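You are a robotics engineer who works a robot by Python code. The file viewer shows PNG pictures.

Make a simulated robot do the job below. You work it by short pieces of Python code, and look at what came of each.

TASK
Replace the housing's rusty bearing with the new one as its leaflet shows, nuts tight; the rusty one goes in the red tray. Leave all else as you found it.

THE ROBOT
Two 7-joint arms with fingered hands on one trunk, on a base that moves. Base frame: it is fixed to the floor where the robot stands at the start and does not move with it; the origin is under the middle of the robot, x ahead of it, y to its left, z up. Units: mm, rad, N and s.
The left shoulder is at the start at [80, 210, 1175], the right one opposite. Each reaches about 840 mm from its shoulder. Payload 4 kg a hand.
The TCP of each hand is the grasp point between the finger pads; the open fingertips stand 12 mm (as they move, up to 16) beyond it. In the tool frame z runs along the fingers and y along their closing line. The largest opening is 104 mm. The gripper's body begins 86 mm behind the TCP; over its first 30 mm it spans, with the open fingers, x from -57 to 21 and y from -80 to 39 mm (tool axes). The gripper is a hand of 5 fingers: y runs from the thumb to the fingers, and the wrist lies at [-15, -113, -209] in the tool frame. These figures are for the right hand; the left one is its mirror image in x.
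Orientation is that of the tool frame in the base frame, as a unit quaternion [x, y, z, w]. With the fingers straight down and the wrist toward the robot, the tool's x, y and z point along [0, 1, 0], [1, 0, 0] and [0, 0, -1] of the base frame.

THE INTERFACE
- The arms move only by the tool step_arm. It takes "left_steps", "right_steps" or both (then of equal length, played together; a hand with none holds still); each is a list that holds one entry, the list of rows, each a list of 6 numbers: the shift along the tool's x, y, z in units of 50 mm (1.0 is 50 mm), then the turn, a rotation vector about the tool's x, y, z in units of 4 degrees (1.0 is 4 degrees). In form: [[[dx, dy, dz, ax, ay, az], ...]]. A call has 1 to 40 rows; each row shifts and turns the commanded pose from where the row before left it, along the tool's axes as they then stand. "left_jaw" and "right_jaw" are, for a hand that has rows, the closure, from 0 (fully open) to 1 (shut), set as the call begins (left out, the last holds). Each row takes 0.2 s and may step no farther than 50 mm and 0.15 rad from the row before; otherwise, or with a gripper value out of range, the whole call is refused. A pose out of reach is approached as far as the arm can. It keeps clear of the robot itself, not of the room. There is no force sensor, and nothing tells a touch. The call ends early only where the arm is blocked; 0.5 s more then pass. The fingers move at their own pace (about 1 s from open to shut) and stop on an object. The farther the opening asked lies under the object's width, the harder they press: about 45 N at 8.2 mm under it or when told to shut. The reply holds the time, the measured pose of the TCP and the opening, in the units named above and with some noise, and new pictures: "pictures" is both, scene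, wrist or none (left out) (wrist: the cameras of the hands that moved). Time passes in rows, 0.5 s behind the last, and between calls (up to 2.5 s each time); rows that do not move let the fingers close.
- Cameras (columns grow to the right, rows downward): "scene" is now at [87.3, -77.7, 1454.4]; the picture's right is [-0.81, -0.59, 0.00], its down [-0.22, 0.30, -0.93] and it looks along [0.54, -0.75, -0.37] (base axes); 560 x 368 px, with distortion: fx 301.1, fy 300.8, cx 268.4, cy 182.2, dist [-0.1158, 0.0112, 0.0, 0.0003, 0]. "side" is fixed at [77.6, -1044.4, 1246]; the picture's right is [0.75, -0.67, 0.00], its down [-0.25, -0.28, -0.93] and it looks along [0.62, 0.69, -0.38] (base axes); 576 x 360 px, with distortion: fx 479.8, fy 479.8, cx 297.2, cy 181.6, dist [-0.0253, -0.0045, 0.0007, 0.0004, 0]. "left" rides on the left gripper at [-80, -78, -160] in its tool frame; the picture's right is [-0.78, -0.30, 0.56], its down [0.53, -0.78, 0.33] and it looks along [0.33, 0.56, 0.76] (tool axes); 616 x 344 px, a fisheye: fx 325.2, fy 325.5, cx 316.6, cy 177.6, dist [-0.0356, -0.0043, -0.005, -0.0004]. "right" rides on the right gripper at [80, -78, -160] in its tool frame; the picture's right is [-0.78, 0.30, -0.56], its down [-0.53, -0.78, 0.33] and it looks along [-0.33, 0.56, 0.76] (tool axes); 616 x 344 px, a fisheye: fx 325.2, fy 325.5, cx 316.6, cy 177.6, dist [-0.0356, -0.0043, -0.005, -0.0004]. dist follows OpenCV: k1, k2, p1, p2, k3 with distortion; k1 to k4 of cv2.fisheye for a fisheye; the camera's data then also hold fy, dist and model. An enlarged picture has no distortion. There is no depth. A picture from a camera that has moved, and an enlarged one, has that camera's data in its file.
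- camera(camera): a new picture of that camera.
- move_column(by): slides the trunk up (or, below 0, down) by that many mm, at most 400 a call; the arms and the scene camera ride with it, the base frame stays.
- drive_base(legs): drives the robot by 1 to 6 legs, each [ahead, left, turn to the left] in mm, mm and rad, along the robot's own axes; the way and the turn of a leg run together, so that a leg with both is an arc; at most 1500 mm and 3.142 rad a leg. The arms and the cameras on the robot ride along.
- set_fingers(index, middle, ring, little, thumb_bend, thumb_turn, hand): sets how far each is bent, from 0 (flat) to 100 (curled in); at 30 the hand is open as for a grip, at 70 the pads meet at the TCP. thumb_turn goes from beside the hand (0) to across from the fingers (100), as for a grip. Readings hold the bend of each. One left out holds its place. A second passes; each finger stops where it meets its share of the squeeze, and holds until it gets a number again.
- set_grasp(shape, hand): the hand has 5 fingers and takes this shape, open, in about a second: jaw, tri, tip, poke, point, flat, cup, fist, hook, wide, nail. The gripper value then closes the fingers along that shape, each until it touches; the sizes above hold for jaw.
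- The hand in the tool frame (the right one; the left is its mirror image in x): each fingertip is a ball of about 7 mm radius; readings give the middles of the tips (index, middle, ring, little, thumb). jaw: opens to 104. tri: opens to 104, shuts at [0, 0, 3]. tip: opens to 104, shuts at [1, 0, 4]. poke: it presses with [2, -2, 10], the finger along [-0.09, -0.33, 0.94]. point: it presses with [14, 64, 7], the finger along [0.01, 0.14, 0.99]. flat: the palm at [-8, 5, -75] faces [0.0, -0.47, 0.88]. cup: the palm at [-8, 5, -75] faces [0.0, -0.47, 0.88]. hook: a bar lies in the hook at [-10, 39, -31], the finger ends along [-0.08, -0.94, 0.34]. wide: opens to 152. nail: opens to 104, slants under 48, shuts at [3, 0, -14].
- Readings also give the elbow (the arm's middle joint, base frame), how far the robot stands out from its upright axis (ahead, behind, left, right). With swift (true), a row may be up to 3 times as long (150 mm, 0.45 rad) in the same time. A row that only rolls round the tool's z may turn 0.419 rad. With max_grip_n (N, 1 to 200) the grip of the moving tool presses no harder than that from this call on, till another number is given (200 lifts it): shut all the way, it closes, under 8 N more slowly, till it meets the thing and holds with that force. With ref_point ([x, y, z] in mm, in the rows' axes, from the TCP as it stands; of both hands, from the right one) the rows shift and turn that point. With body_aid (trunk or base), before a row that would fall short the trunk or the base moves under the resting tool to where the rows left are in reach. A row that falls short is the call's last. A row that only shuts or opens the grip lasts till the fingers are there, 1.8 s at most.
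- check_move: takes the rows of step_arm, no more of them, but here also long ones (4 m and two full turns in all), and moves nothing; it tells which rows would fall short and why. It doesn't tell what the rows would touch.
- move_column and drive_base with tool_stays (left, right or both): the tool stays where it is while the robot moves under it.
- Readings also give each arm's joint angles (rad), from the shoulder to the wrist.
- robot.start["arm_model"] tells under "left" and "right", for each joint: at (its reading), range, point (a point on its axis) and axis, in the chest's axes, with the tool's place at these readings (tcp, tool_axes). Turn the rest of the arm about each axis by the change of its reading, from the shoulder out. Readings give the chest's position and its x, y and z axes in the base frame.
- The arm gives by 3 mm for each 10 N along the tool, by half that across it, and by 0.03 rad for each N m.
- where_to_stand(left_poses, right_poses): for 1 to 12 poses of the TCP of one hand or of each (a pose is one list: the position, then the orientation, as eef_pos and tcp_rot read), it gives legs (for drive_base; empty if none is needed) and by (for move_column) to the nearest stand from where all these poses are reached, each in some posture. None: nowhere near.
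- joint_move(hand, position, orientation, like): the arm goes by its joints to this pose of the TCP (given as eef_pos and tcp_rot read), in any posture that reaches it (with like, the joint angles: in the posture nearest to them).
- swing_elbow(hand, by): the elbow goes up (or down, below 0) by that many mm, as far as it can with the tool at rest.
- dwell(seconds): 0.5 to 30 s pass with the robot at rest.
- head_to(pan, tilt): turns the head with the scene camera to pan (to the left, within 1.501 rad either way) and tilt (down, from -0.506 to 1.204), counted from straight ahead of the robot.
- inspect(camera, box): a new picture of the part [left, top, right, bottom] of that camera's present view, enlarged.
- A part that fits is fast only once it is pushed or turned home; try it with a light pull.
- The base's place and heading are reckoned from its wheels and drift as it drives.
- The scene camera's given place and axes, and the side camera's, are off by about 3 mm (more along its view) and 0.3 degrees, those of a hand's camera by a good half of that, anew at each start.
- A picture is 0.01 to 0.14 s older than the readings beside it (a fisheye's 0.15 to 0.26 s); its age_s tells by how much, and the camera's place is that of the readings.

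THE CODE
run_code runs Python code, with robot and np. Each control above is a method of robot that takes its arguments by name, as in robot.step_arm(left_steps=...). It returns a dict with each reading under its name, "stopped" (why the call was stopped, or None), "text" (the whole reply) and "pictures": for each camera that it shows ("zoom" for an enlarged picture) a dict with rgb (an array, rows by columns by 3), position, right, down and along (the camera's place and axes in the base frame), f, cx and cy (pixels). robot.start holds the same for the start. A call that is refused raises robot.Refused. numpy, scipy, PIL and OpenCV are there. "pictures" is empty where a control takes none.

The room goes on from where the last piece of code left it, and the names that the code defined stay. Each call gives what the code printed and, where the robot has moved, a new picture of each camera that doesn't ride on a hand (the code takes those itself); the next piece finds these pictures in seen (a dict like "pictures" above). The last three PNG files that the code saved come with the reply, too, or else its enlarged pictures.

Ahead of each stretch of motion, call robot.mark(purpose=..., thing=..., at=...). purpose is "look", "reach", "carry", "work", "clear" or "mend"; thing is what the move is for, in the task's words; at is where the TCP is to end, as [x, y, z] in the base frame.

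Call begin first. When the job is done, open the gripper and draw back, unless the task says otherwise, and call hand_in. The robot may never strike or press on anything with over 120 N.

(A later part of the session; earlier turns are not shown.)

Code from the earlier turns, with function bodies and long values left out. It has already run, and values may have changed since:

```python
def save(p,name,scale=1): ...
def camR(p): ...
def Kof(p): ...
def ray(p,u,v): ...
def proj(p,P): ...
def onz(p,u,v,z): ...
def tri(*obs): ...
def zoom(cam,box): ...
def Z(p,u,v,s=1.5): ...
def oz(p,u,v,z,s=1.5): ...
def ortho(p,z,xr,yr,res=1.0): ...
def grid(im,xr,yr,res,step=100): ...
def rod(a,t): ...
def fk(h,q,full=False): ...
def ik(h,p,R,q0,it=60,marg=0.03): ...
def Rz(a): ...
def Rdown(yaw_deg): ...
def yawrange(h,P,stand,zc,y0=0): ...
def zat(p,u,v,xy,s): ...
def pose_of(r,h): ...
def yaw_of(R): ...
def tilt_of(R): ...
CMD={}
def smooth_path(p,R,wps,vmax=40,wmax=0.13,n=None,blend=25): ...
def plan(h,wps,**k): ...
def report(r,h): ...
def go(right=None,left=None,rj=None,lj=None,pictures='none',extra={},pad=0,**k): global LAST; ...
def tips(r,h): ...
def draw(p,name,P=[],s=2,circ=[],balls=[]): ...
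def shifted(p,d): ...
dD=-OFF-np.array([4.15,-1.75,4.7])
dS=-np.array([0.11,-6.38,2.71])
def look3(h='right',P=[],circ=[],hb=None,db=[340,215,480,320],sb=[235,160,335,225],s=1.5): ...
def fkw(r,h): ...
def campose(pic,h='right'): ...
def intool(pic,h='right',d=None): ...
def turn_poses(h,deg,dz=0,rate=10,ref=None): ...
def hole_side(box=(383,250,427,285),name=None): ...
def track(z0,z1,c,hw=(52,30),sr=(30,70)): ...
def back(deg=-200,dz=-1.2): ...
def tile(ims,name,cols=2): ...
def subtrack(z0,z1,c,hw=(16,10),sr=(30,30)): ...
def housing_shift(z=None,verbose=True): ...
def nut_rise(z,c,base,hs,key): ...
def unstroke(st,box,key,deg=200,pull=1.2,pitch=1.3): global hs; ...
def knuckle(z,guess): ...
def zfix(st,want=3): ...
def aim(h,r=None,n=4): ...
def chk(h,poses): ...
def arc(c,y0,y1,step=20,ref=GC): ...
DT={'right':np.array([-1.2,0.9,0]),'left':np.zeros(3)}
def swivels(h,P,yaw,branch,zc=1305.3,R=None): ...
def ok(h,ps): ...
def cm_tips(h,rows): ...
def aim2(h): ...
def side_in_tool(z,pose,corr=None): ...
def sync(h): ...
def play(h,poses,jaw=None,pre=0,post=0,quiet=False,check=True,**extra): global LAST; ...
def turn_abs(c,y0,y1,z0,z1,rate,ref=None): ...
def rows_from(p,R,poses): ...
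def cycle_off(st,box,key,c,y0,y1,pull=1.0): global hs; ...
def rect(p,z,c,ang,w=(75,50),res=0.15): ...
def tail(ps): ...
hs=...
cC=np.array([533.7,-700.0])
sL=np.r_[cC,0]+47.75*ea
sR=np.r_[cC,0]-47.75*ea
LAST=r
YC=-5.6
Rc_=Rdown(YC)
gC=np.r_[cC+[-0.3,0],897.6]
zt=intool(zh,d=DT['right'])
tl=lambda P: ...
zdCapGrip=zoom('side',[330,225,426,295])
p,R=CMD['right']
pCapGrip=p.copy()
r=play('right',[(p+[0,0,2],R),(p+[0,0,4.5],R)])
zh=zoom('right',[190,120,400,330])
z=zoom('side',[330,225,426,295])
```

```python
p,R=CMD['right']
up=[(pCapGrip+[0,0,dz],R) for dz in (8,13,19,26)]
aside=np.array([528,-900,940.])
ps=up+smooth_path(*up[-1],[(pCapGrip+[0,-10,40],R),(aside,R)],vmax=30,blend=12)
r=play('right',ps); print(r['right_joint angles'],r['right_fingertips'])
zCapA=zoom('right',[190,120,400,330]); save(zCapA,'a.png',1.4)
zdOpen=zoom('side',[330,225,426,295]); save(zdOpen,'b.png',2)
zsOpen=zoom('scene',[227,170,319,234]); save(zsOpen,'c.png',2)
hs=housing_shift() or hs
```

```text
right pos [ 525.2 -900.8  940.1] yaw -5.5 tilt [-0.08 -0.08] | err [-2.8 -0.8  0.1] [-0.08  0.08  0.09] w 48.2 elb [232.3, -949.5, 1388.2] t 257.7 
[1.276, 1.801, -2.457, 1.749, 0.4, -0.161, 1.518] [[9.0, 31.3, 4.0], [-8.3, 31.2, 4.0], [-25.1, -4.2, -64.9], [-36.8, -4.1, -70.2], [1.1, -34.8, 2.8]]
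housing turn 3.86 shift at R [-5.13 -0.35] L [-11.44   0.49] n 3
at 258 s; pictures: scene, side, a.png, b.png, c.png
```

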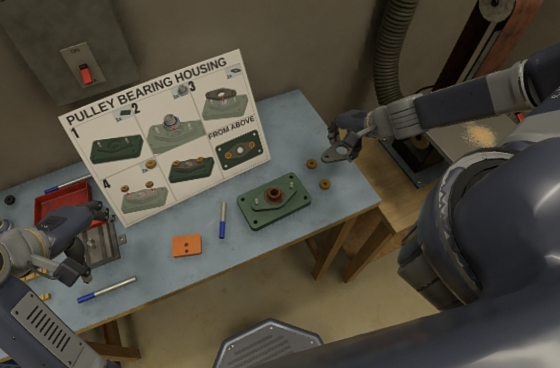

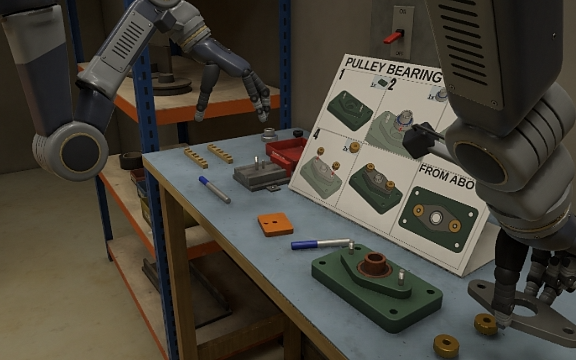

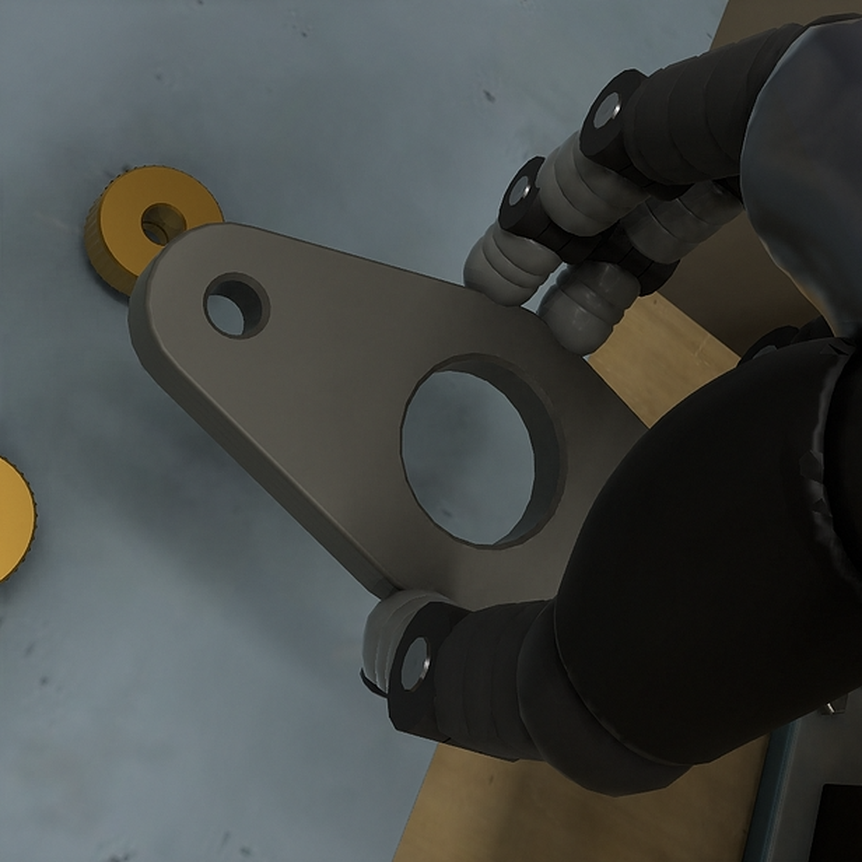

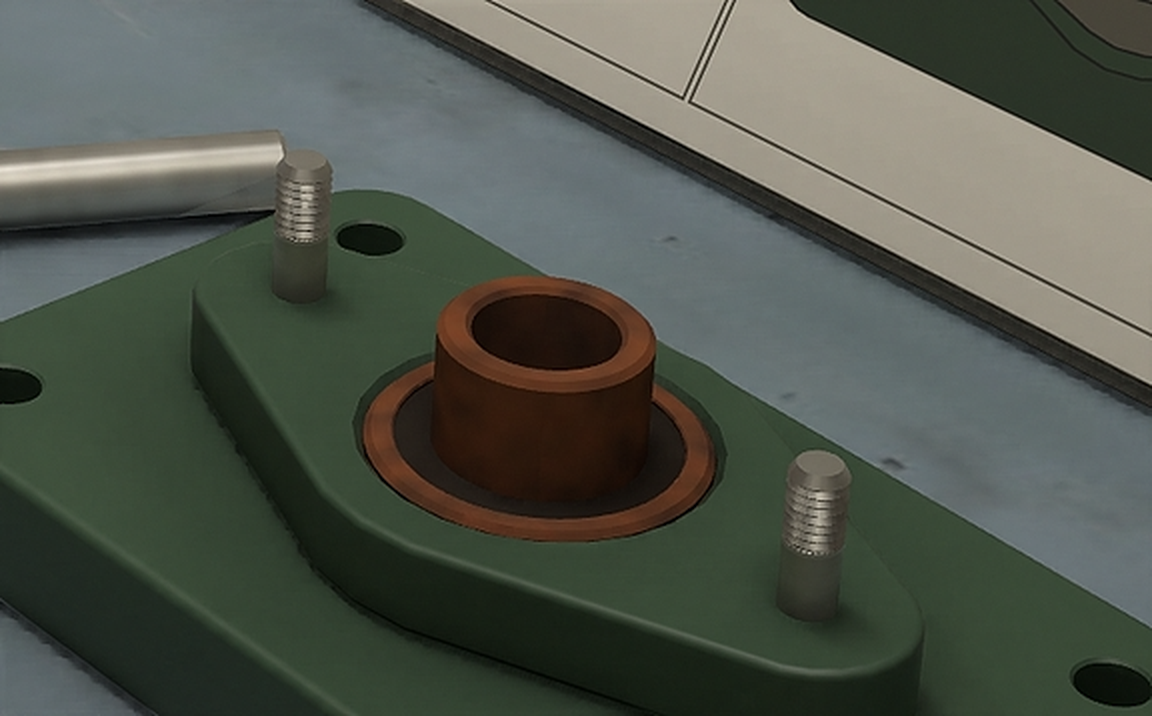

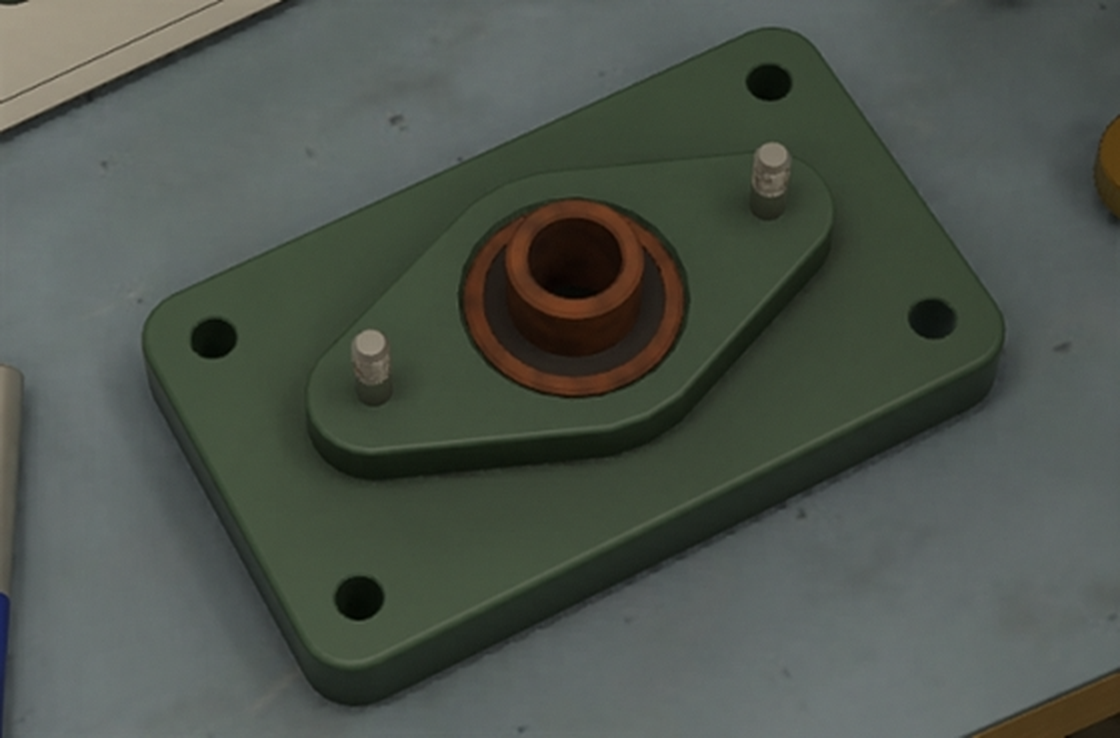

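```python
sync('left'); print(CMD['left'][0])
robot.mark(purpose='reach',thing='the rusty bearing',at=[534,-700,899])
r=robot.set_grasp(shape='tri',hand='left')
YB=-50
ps=smooth_path(*CMD['left'],[(np.r_[cC+[0,45],965],Rdown(YB)),(np.r_[cC,945],Rdown(YB)),(np.r_[cC,922],Rdown(YB))],vmax=40,blend=25)
r=play('left',ps,jaw=0.6); print(r['left_joint angles'],r['left_fingertips'],sync('left'))
zh=zoom('left',[233,130,433,330]); zt=intool(zh,'left',d=DT['left'])
p,R=CMD['left']; tl=lambda P:R.T@(np.array(P,float)-p)
draw(zt,'a.png',[tl(sL+[0,0,907.5]),tl(sR+[0,0,907.5])],s=2,circ=[(tl(np.r_[cC,902.5]),14.25),(tl(np.r_[cC,887.3]),23.5)],balls=np.array(LAST['left_fingertips'])[[0,1,4]])
z=zoom('side',[320,205,430,290]); draw(shifted(z,dD),'b.png',[sL+[0,0,907.5],sR+[0,0,907.5]],s=2,circ=[(np.r_[cC,902.5],14.25)],balls=tips(LAST,'left')[[0,1,4]]);
```

```text
[ 559.1 -328.  1022. ]
left pos [ 532.8 -701.5  920.5] yaw -50.0 tilt [0. 0.] | err [-0.9 -1.5 -1.5] [ 0.    0.   -0.01] w 39.6 elb [309.0, -364.0, 1031.3] t 262.3 
[-0.953, 0.511, 0.099, 1.321, -0.126, -1.187, 0.119] [[-8.4, 28.2, 3.7], [8.8, 27.5, 3.8], [25.0, -6.9, -54.4], [36.7, -8.7, -61.9], [1.2, -27.8, 3.2]] (array([0.35, 0.  , 0.  ]), array([-0.02,  0.05,  0.  ]))
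at 262 s; pictures: scene, side, a.png, b.png
```

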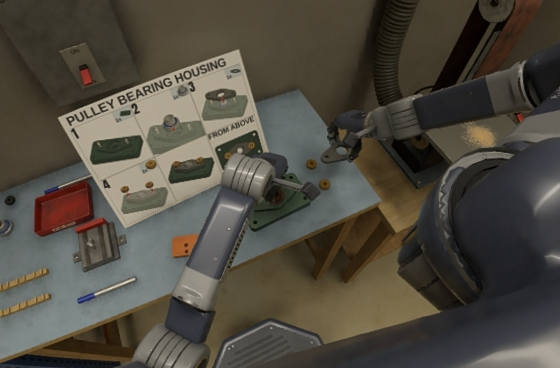

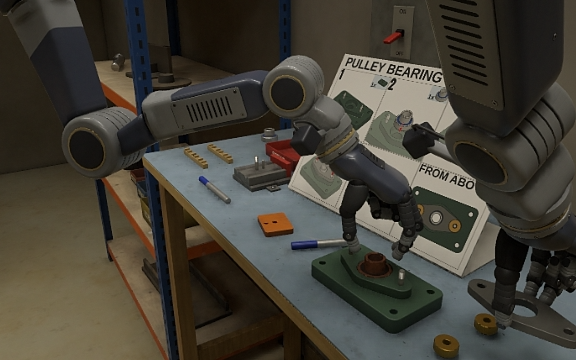

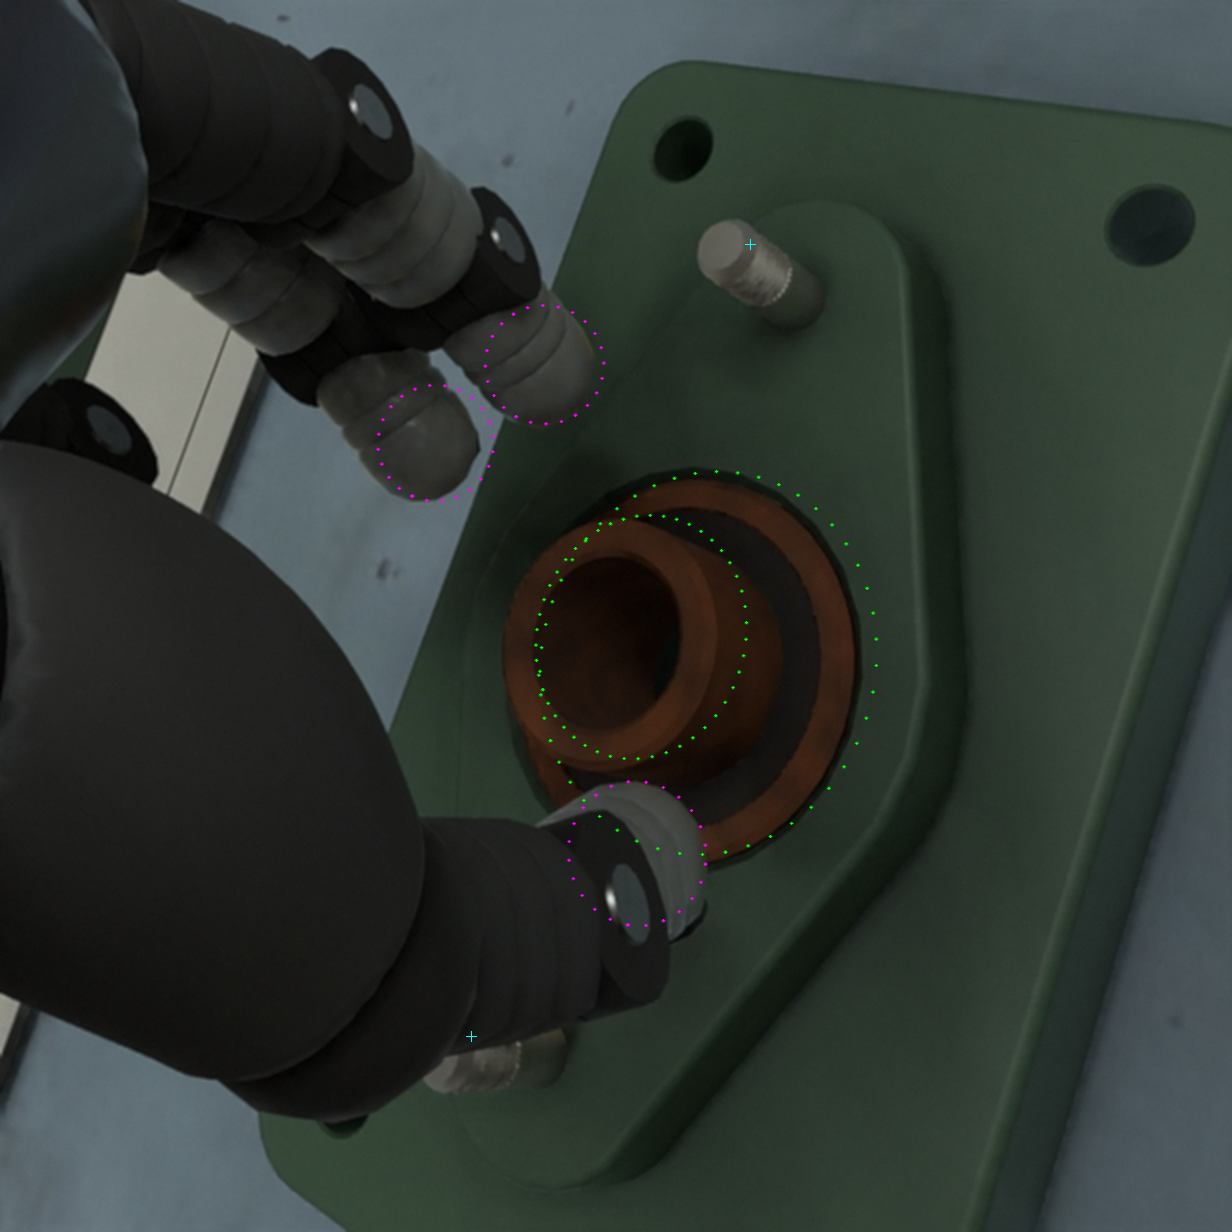

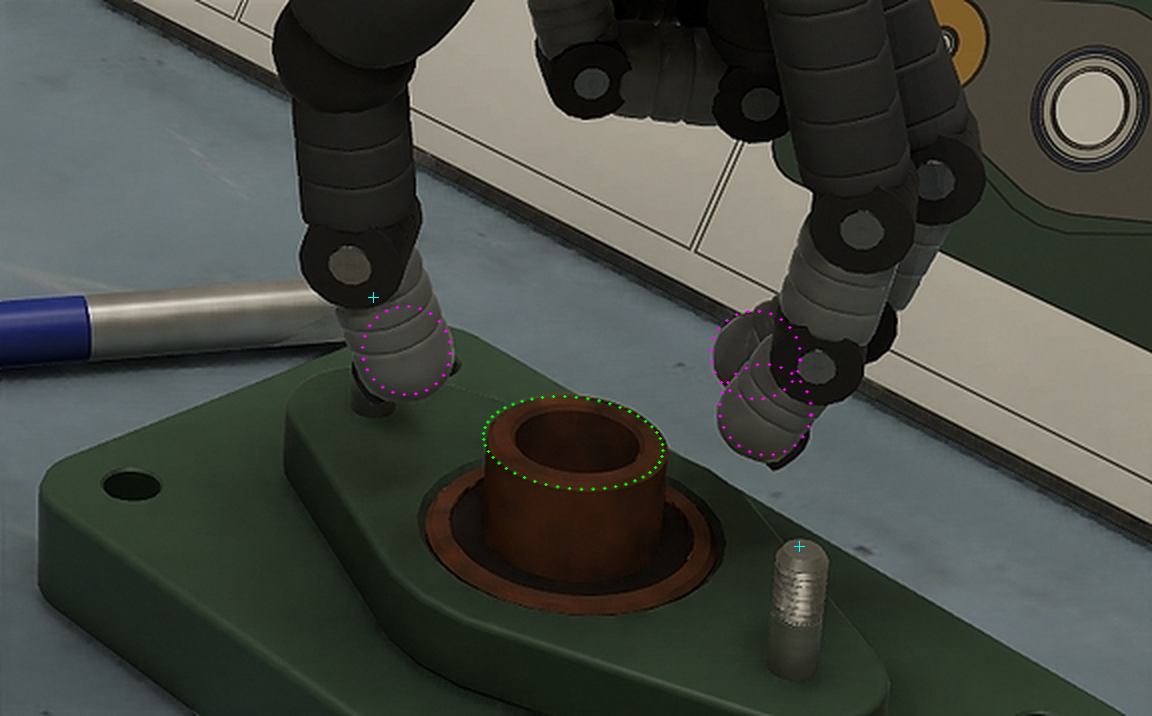

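```python
I_=oz(zt,540,368,3.7,2); M_=oz(zt,425,445,3.8,2); T_=oz(zt,630,858,3.2,2); print(I_,M_,T_)
zs_=side_in_tool(z,CMD['left'],[(T_,(403,349),2),(I_,(764,414),2)])
c,e=tri(Z(zt,610,645,2),Z(zs_,576,442,2)); print(c,e, CMD['left'][0]+CMD['left'][1]@c)
print('ring',tri(Z(zt,686,671,2),Z(zs_,571,536,2)))
print('studR',tri(Z(zt,724,249,2),Z(zs_,801,549,2)))
```

```text
[-7.74 28.04  3.7 ] [10.26 28.02  3.8 ] [  2.13 -28.     3.2 ]
side corr [[-1.28  0.05  2.26]
 [-1.72  0.52  2.89]]
[ 3.03 -0.06 18.19] [0.2, 0.2] [ 536.32 -698.01  903.81]
ring (array([ 2.79, -0.12, 35.84]), [0.6, 0.6])
studR (array([-31.72,  33.5 ,  13.02]), [0.2, 0.2])
at 262 s; pictures: none, as the robot has not moved
```

```python
p,R=CMD['left']; gB=p+R@np.array([1.3,-1.0,20.8])
r=play('left',[(p+R@np.array([1.0,-.8,6]),R),(p+R@np.array([1.3,-1,14]),R),(p+R@np.array([1.3,-1,19]),R),(gB,R)],jaw=0.63)
zBopen=zoom('left',[243,140,403,300])
robot.mark(purpose='work',thing='the rusty bearing',at=(gB+[0,0,25]).round().tolist())
r=play('left',[],jaw=0.8,pre=2); print(r['left_fingertips'])
zBgrip=zoom('left',[243,140,403,300]); zdBgrip=zoom('side',[330,225,426,295])
r=play('left',[(gB+[0,0,2],R),(gB+[0,0,5],R)]); print(r['left_fingertips'])
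zh=zoom('left',[243,140,403,300]); z=zoom('side',[330,225,426,295])
tile([zBopen['rgb'],zBgrip['rgb']],'a.png'); save(zdBgrip,'b.png',2); save(z,'c.png',2); hs=housing_shift() or hs
```

```text
left pos [ 534.3 -697.9  900.7] yaw -50.0 tilt [0. 0.] | err [-0.09  0.51 -0.5 ] [ 0.02 -0.05 -0.02] w 37.6 elb [305.8, -355.0, 1031.6] t 263.6 
left pos [ 534.3 -698.2  900.7] yaw -50.0 tilt [0. 0.] | err [-0.09  0.21 -0.5 ] [ 0.02 -0.05 -0.02] w 22.1 elb [305.8, -355.0, 1031.6] t 264.9 
[[-9.2, 17.8, 3.6], [8.8, 17.1, 3.4], [23.6, -6.5, -61.2], [36.1, -6.7, -67.2], [0.1, -17.6, 3.0]]
left pos [ 533.4 -699.3  904.4] yaw -50.1 tilt [-0.04  0.11] | err [-0.99 -0.89 -1.8 ] [ 0.13 -0.01 -0.12] w 22.7 elb [308.9, -356.8, 1029.5] t 265.8 
[[-9.2, 17.8, 3.6], [8.8, 17.1, 3.4], [24.6, -4.9, -65.8], [37.2, -4.8, -70.7], [0.1, -17.6, 3.0]]
housing turn 3.86 shift at R [-5.14 -0.36] L [-11.44   0.49] n 3
at 266 s; pictures: scene, side, a.png, b.png, c.png
```

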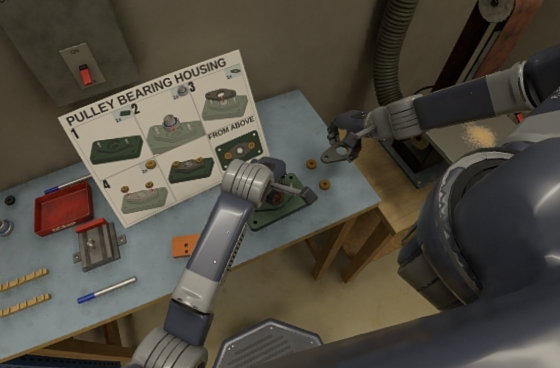

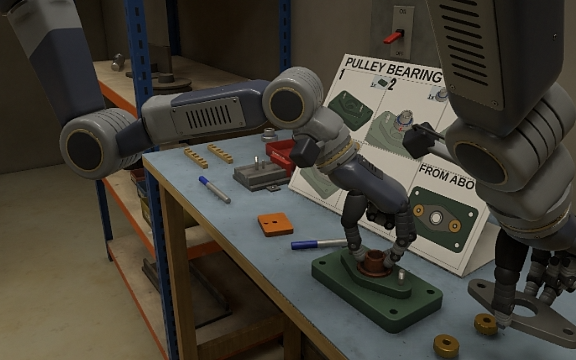

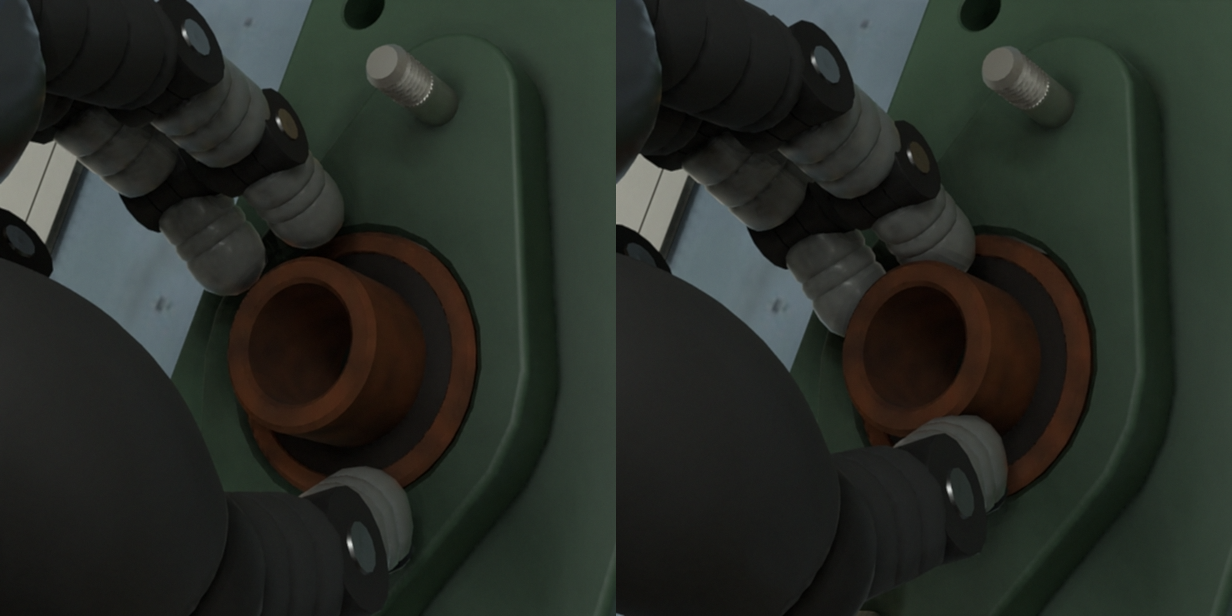

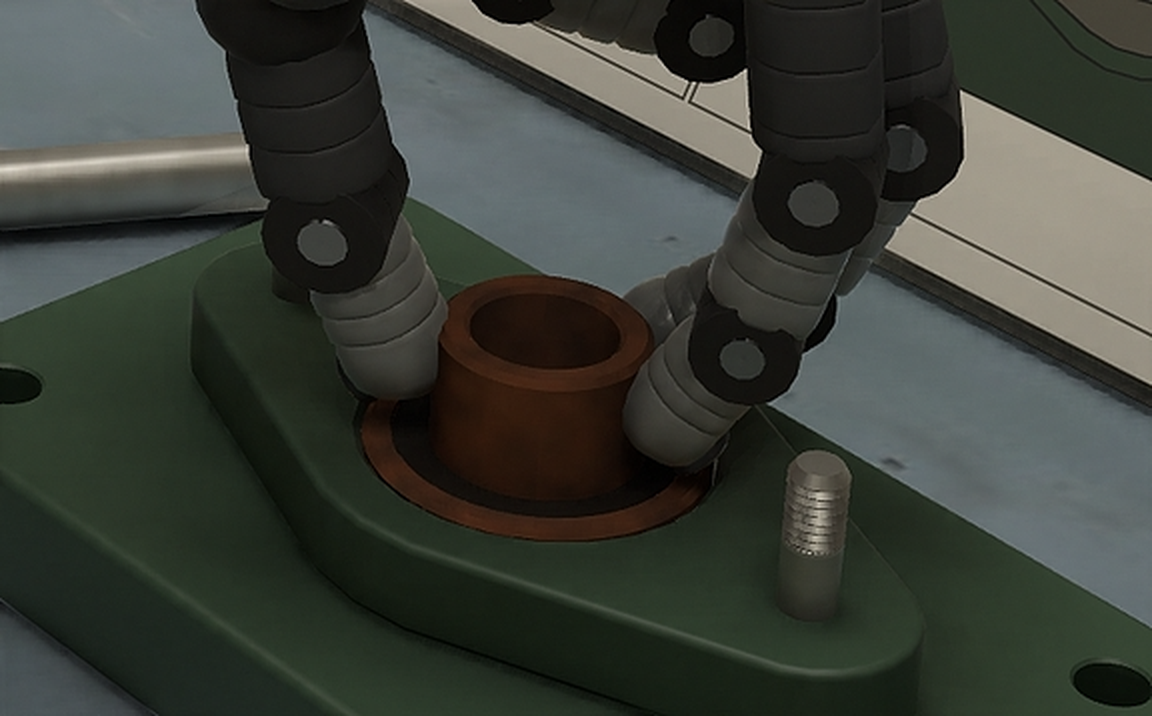

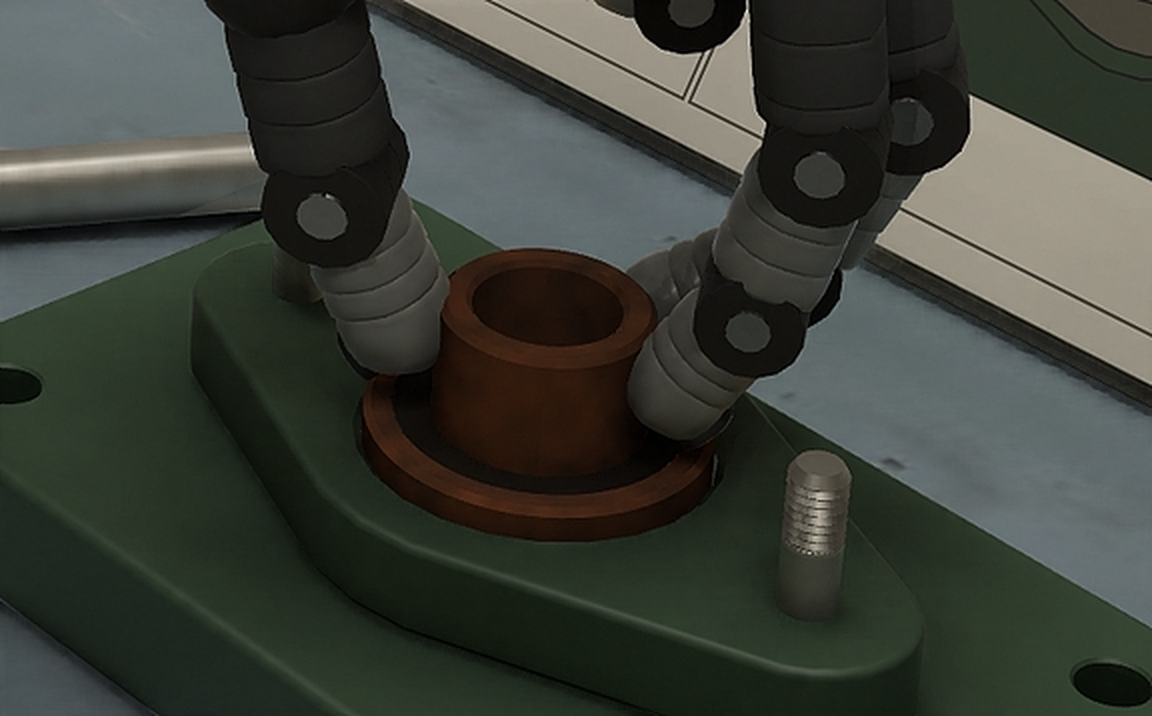

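```python
zT=zoom('scene',[0,170,125,275]); zT2=shifted(zT,dS); save(zT,'a.png',2)
zT3=zoom('side',[255,118,335,178]); save(zT3,'b.png',2)
save(zoom('right',[190,120,400,330]),'c.png',1.4)
```

```text
at 266 s; pictures: a.png, b.png, c.png
```

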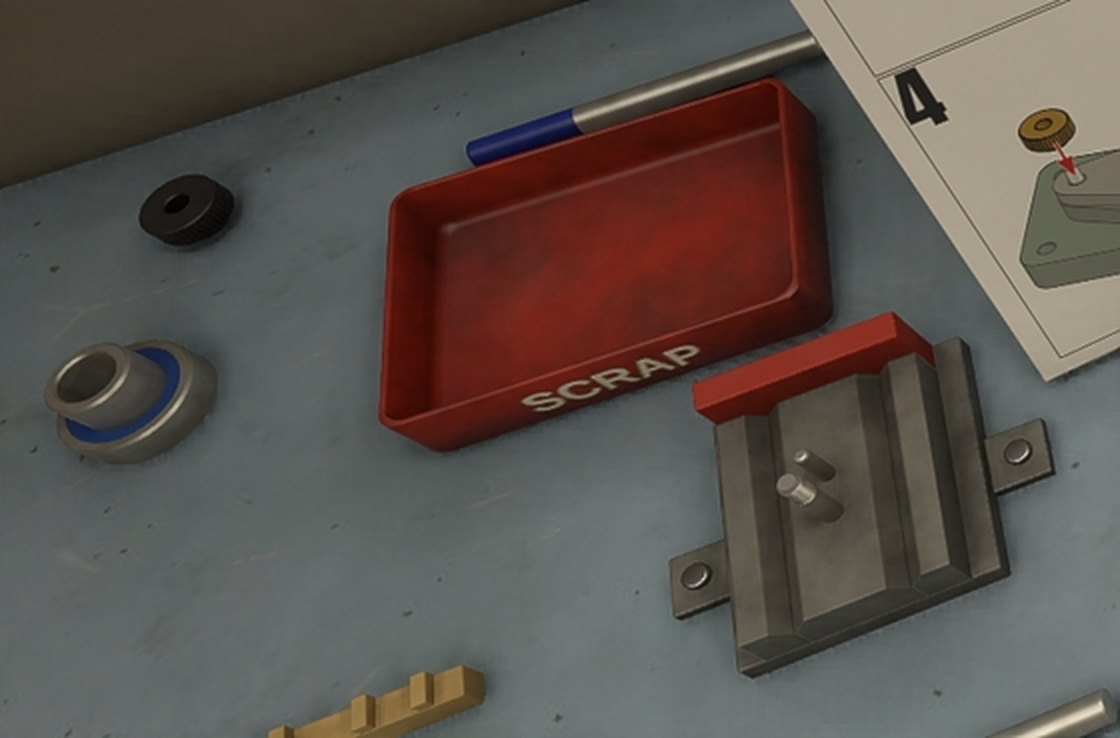

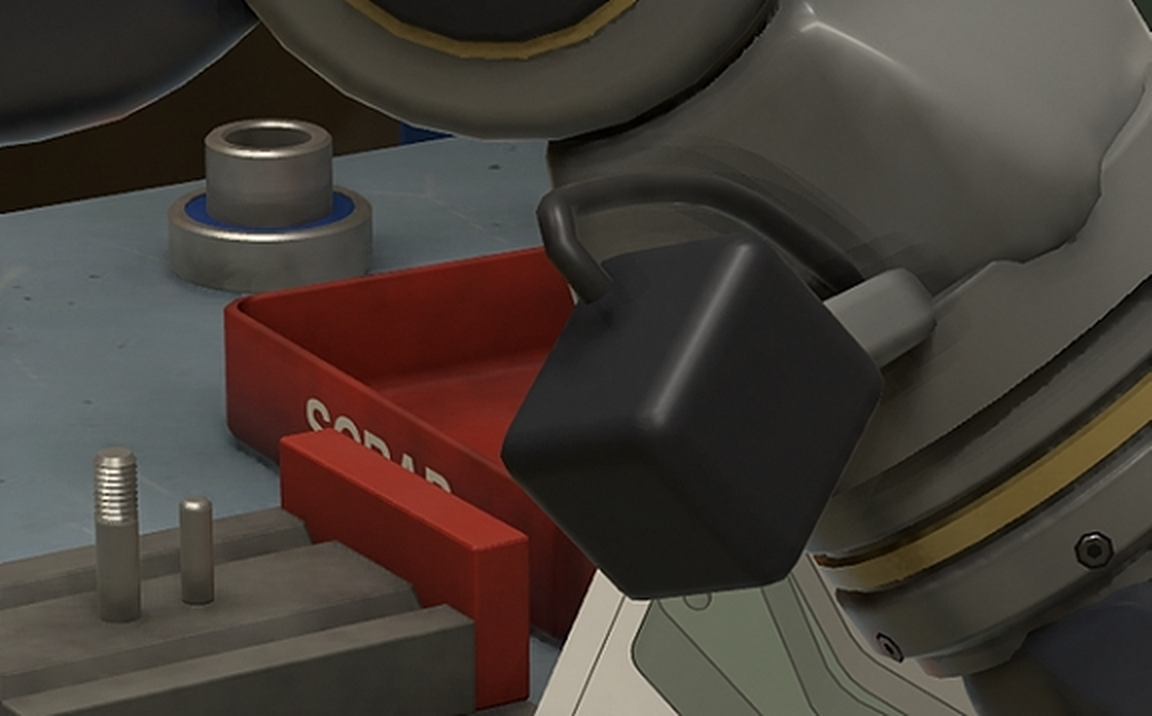

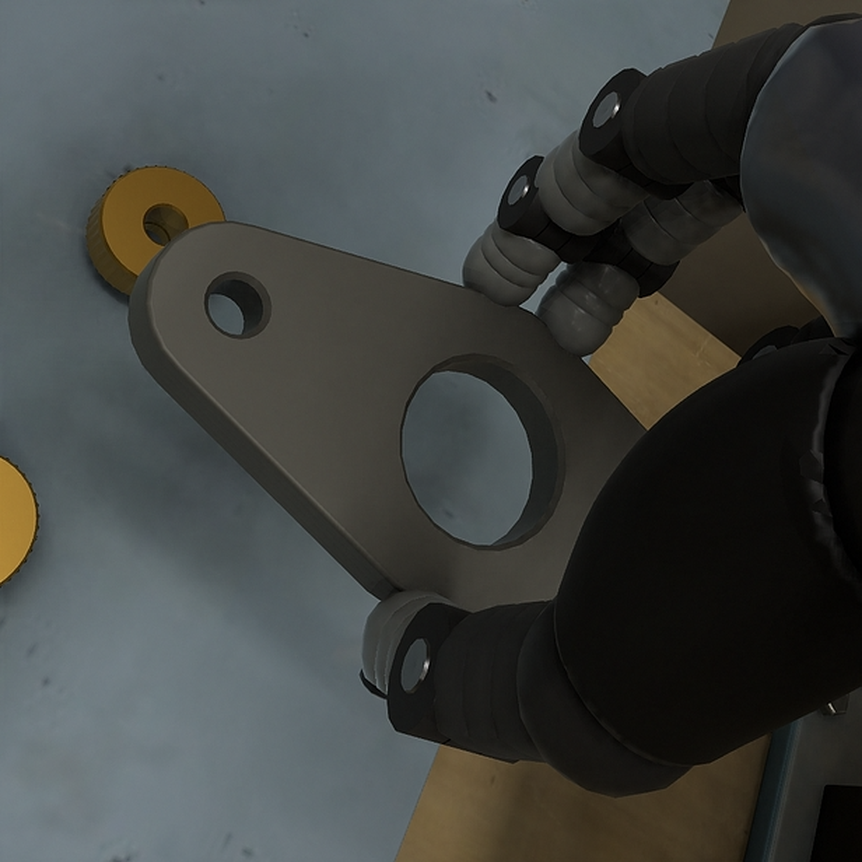

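```python
b=oz(zT2,440,450,850,2); print('bottom FL',b)
for h_ in (25,30,35): print(h_,[oz(zT2,u,v,850+h_,2)[:2].round(0).tolist() for u,v in((380,422),(390,192),(778,77),(797,293))])
print('new brg',oz(zT2,86,381,880,2),tri(Z(zT2,86,381,2),Z(shifted(zT3,dD),269,137,2)))
print('tray FL rim',tri(Z(zT2,383,418,2),Z(shifted(zT3,dD),228,305,2)))
print('leaflet corner',oz(zT2,1046,380,853,2),'jig stud',tri(Z(zT2,788,486,2),Z(shifted(zT3,dD),115,454,2)))
```

```text
bottom FL [ 782.4  -145.35  850.  ]
25 [[787.0, -141.0], [891.0, -162.0], [861.0, -306.0], [755.0, -286.0]]
30 [[782.0, -144.0], [886.0, -164.0], [856.0, -308.0], [751.0, -287.0]]
35 [[778.0, -147.0], [881.0, -167.0], [851.0, -309.0], [747.0, -289.0]]
new brg [861.2  -54.79 880.  ] (array([863.93, -55.51, 880.47]), [2.6, 2.6])
tray FL rim (array([ 784.08, -144.93,  879.6 ]), [0.2, 0.2])
leaflet corner [ 679.88 -349.62  853.  ] jig stud (array([ 656.21, -273.41,  908.53]), [1.8, 1.8])
at 266 s; pictures: none, as the robot has not moved
```

```python
robot.mark(purpose='carry',thing='the rusty bearing',at=[822,-212,880])
R=CMD['left'][1]; TR=np.array([822,-212.]); YT=-12
up=[(gB+[0,0,dz],R) for dz in (9,14,20,30)]
ps=up+smooth_path(*up[-1],[(gB+[0,5,58],R),(np.array([585,-400,975.]),Rdown(-35)),(np.array([700,-240,972.]),Rdown(-16)),(np.r_[TR,945],Rdown(YT)),(np.r_[TR,892],Rdown(YT))],vmax=42,blend=45)
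nb=np.array([862.5,-55.2,880.3])
print(len(ps),ok('left',ps))
print(ok('left',[(gB+[0,0,58],R),(np.array([585,-400,975.]),Rdown(-35)),(np.r_[TR,945],Rdown(YT)),(np.r_[TR,879],Rdown(YT)),(np.r_[TR,925],Rdown(YT)),(nb+[0,0,40],Rdown(15)),(nb+[0,0,-3],Rdown(15))]))
r=play('left',ps); print(r['left_joint angles'],r['left_fingertips'],r['chest position'])
zh=zoom('left',[200,90,450,340]); save(zh,'a.png',1.6)
save(zoom('scene',[0,160,125,265]),'b.png',1.6); save(zoom('side',[245,110,335,178]),'c.png',1.6)
```

```text
22 OK
OK
left pos [ 821.3 -211.3  892.3] yaw -12.2 tilt [0.09 0.07] | err [-0.7  0.7  0.3] [ 0.07 -0.09 -0.18] w 20.8 elb [433.8, -287.5, 1069.3] t 270.8 
[0.003, 0.714, 0.593, 1.007, 0.002, -1.091, -0.66] [[-10.4, 17.0, 5.2], [8.8, 17.1, 3.4], [24.9, -4.2, -64.7], [37.0, -5.1, -69.4], [-0.4, -19.9, 2.6]] [148.8, -447.2, 1305.2]
at 271 s; pictures: scene, side, a.png, b.png, c.png
```

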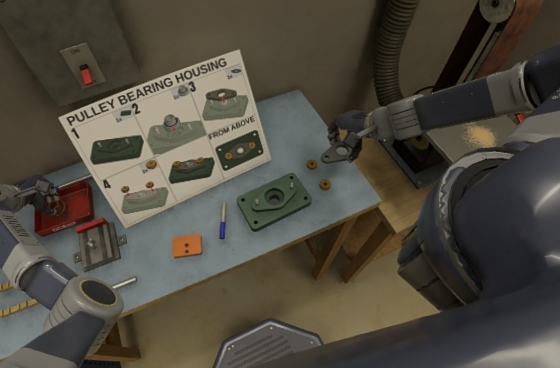

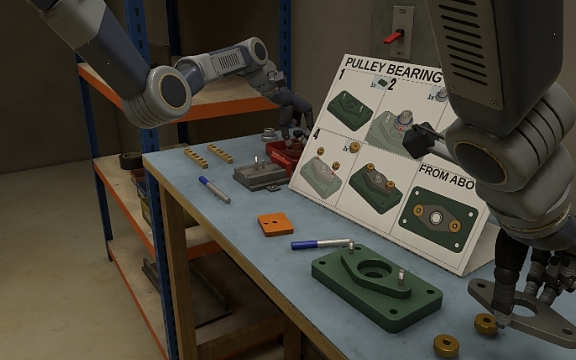

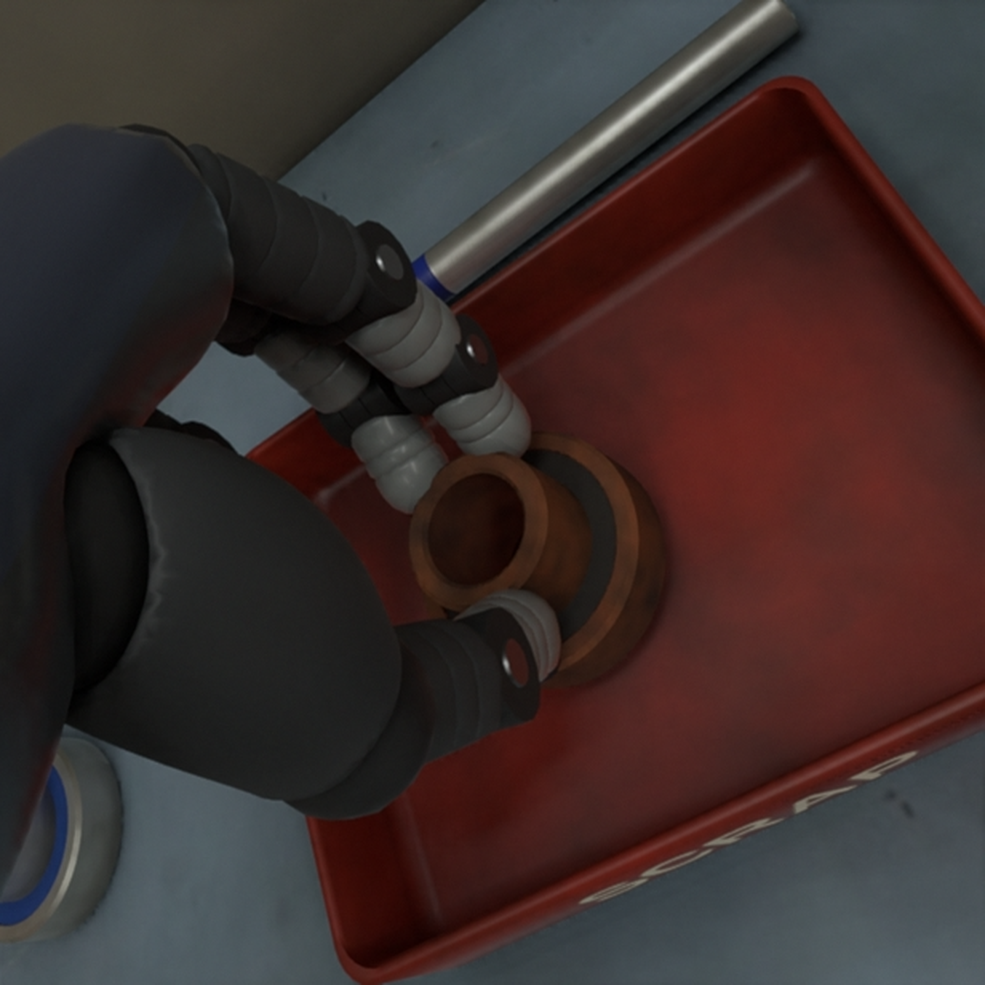

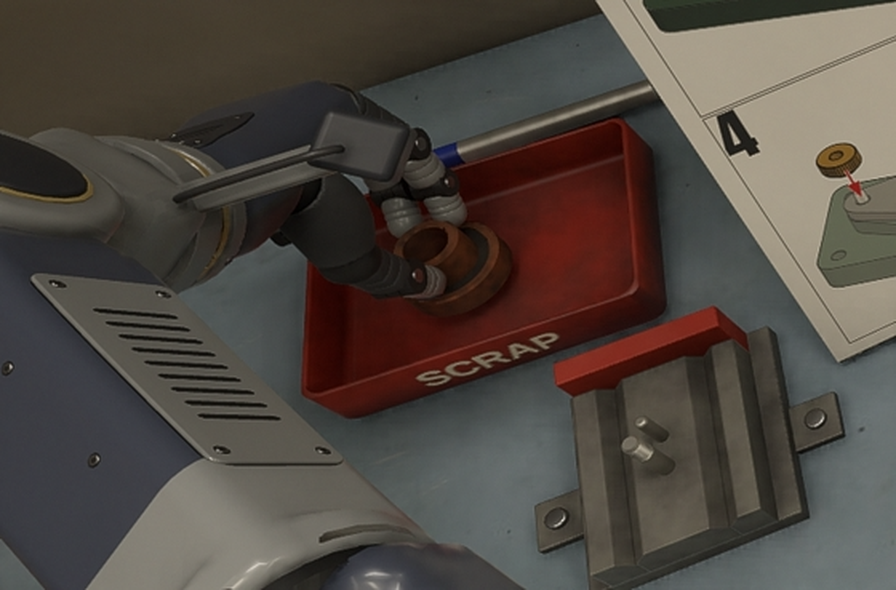

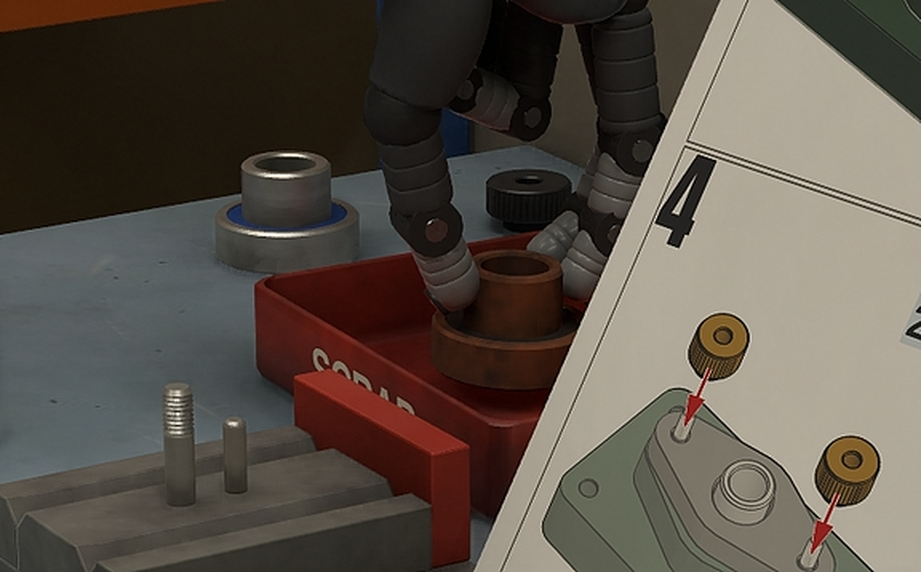

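```python
za=zoom('scene',[0,160,125,265]); zb=zoom('side',[245,110,335,178])
P,e=tri(Z(shifted(za,dS),426,243,1.6),Z(shifted(zb,dD),518,263,1.6)); print(P,e)
gap=float(np.clip(P[2]-880.4-2.5,9,14)); print(gap)
p,R=CMD['left']
r=play('left',[(p-[0,0,gap*.5],R),(p-[0,0,gap*.85],R),(p-[0,0,gap+0.5],R)])
zb2=zoom('side',[245,110,335,178]); print(subtrack(zb,zb2,(324,164),(24,10),(20,40)),proj(zb,P-[0,0,gap+.5])-proj(zb,P))
robot.mark(purpose='clear',thing='the rusty bearing',at=[822,-212,920])
p,R=CMD['left']
r=play('left',[(p+[0,0,3],R),(p+[0,0,16],R)],jaw=0.6,pre=2,quiet=True)
robot.mark(purpose='reach',thing='the new bearing',at=[862,-55,878])
YN=10
ps=smooth_path(*CMD['left'],[(p+[0,5,50],R),(nb+[-3,-10,50],Rdown(YN)),(nb+[0,0,20],Rdown(YN))],vmax=35,blend=20)
r=play('left',ps); print(r['left_joint angles'],r['left_fingertips'],r['chest position'],sync('left'))
zh=zoom('left',[233,130,433,330]); zt=intool(zh,'left',d=DT['left'])
p,R=CMD['left']; tl=lambda P:R.T@(np.array(P,float)-p)
draw(zt,'a.png',s=1.6,circ=[(tl(nb),14.25)],balls=np.array(LAST['left_fingertips'])[[0,1,4]])
z=zoom('side',[240,100,320,160]); draw(shifted(z,dD),'b.png',s=2,circ=[(nb,14.25)],balls=tips(LAST,'left')[[0,1,4]]);
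save(zoom('scene',[0,160,125,265]),'c.png',1.6)
```

```text
[ 824.41 -213.83  892.58] [1.5, 1.5]
9.676638898054648
left pos [ 822.  -210.3  883.4] yaw -12.2 tilt [0.27 0.22] | err [0.   1.7  1.58] [ 0.22 -0.27 -0.18] w 22.4 elb [430.8, -284.4, 1065.8] t 271.9 
(array([-0.82, 15.47]), 0.845696747303009) [[-0.02 21.  ]]
left pos [863.1 -56.9 899.4] yaw 10.1 tilt [-0.1   0.23] | err [ 0.6 -1.7 -0.9] [0.24 0.1  0.14] w 41.0 elb [487.4, -211.9, 1118.2] t 276.8 
[0.326, 0.958, 0.579, 0.597, -0.209, -0.873, -0.435] [[-8.7, 28.1, 5.3], [8.9, 27.2, 3.9], [25.2, -7.1, -55.6], [36.2, -7.6, -62.0], [0.2, -29.1, 2.9]] [150.5, -448.2, 1304.5] (array([-0.25,  0.25, -0.3 ]), array([ 0.04, -0.03,  0.02]))
at 277 s; pictures: scene, side, a.png, b.png, c.png
```

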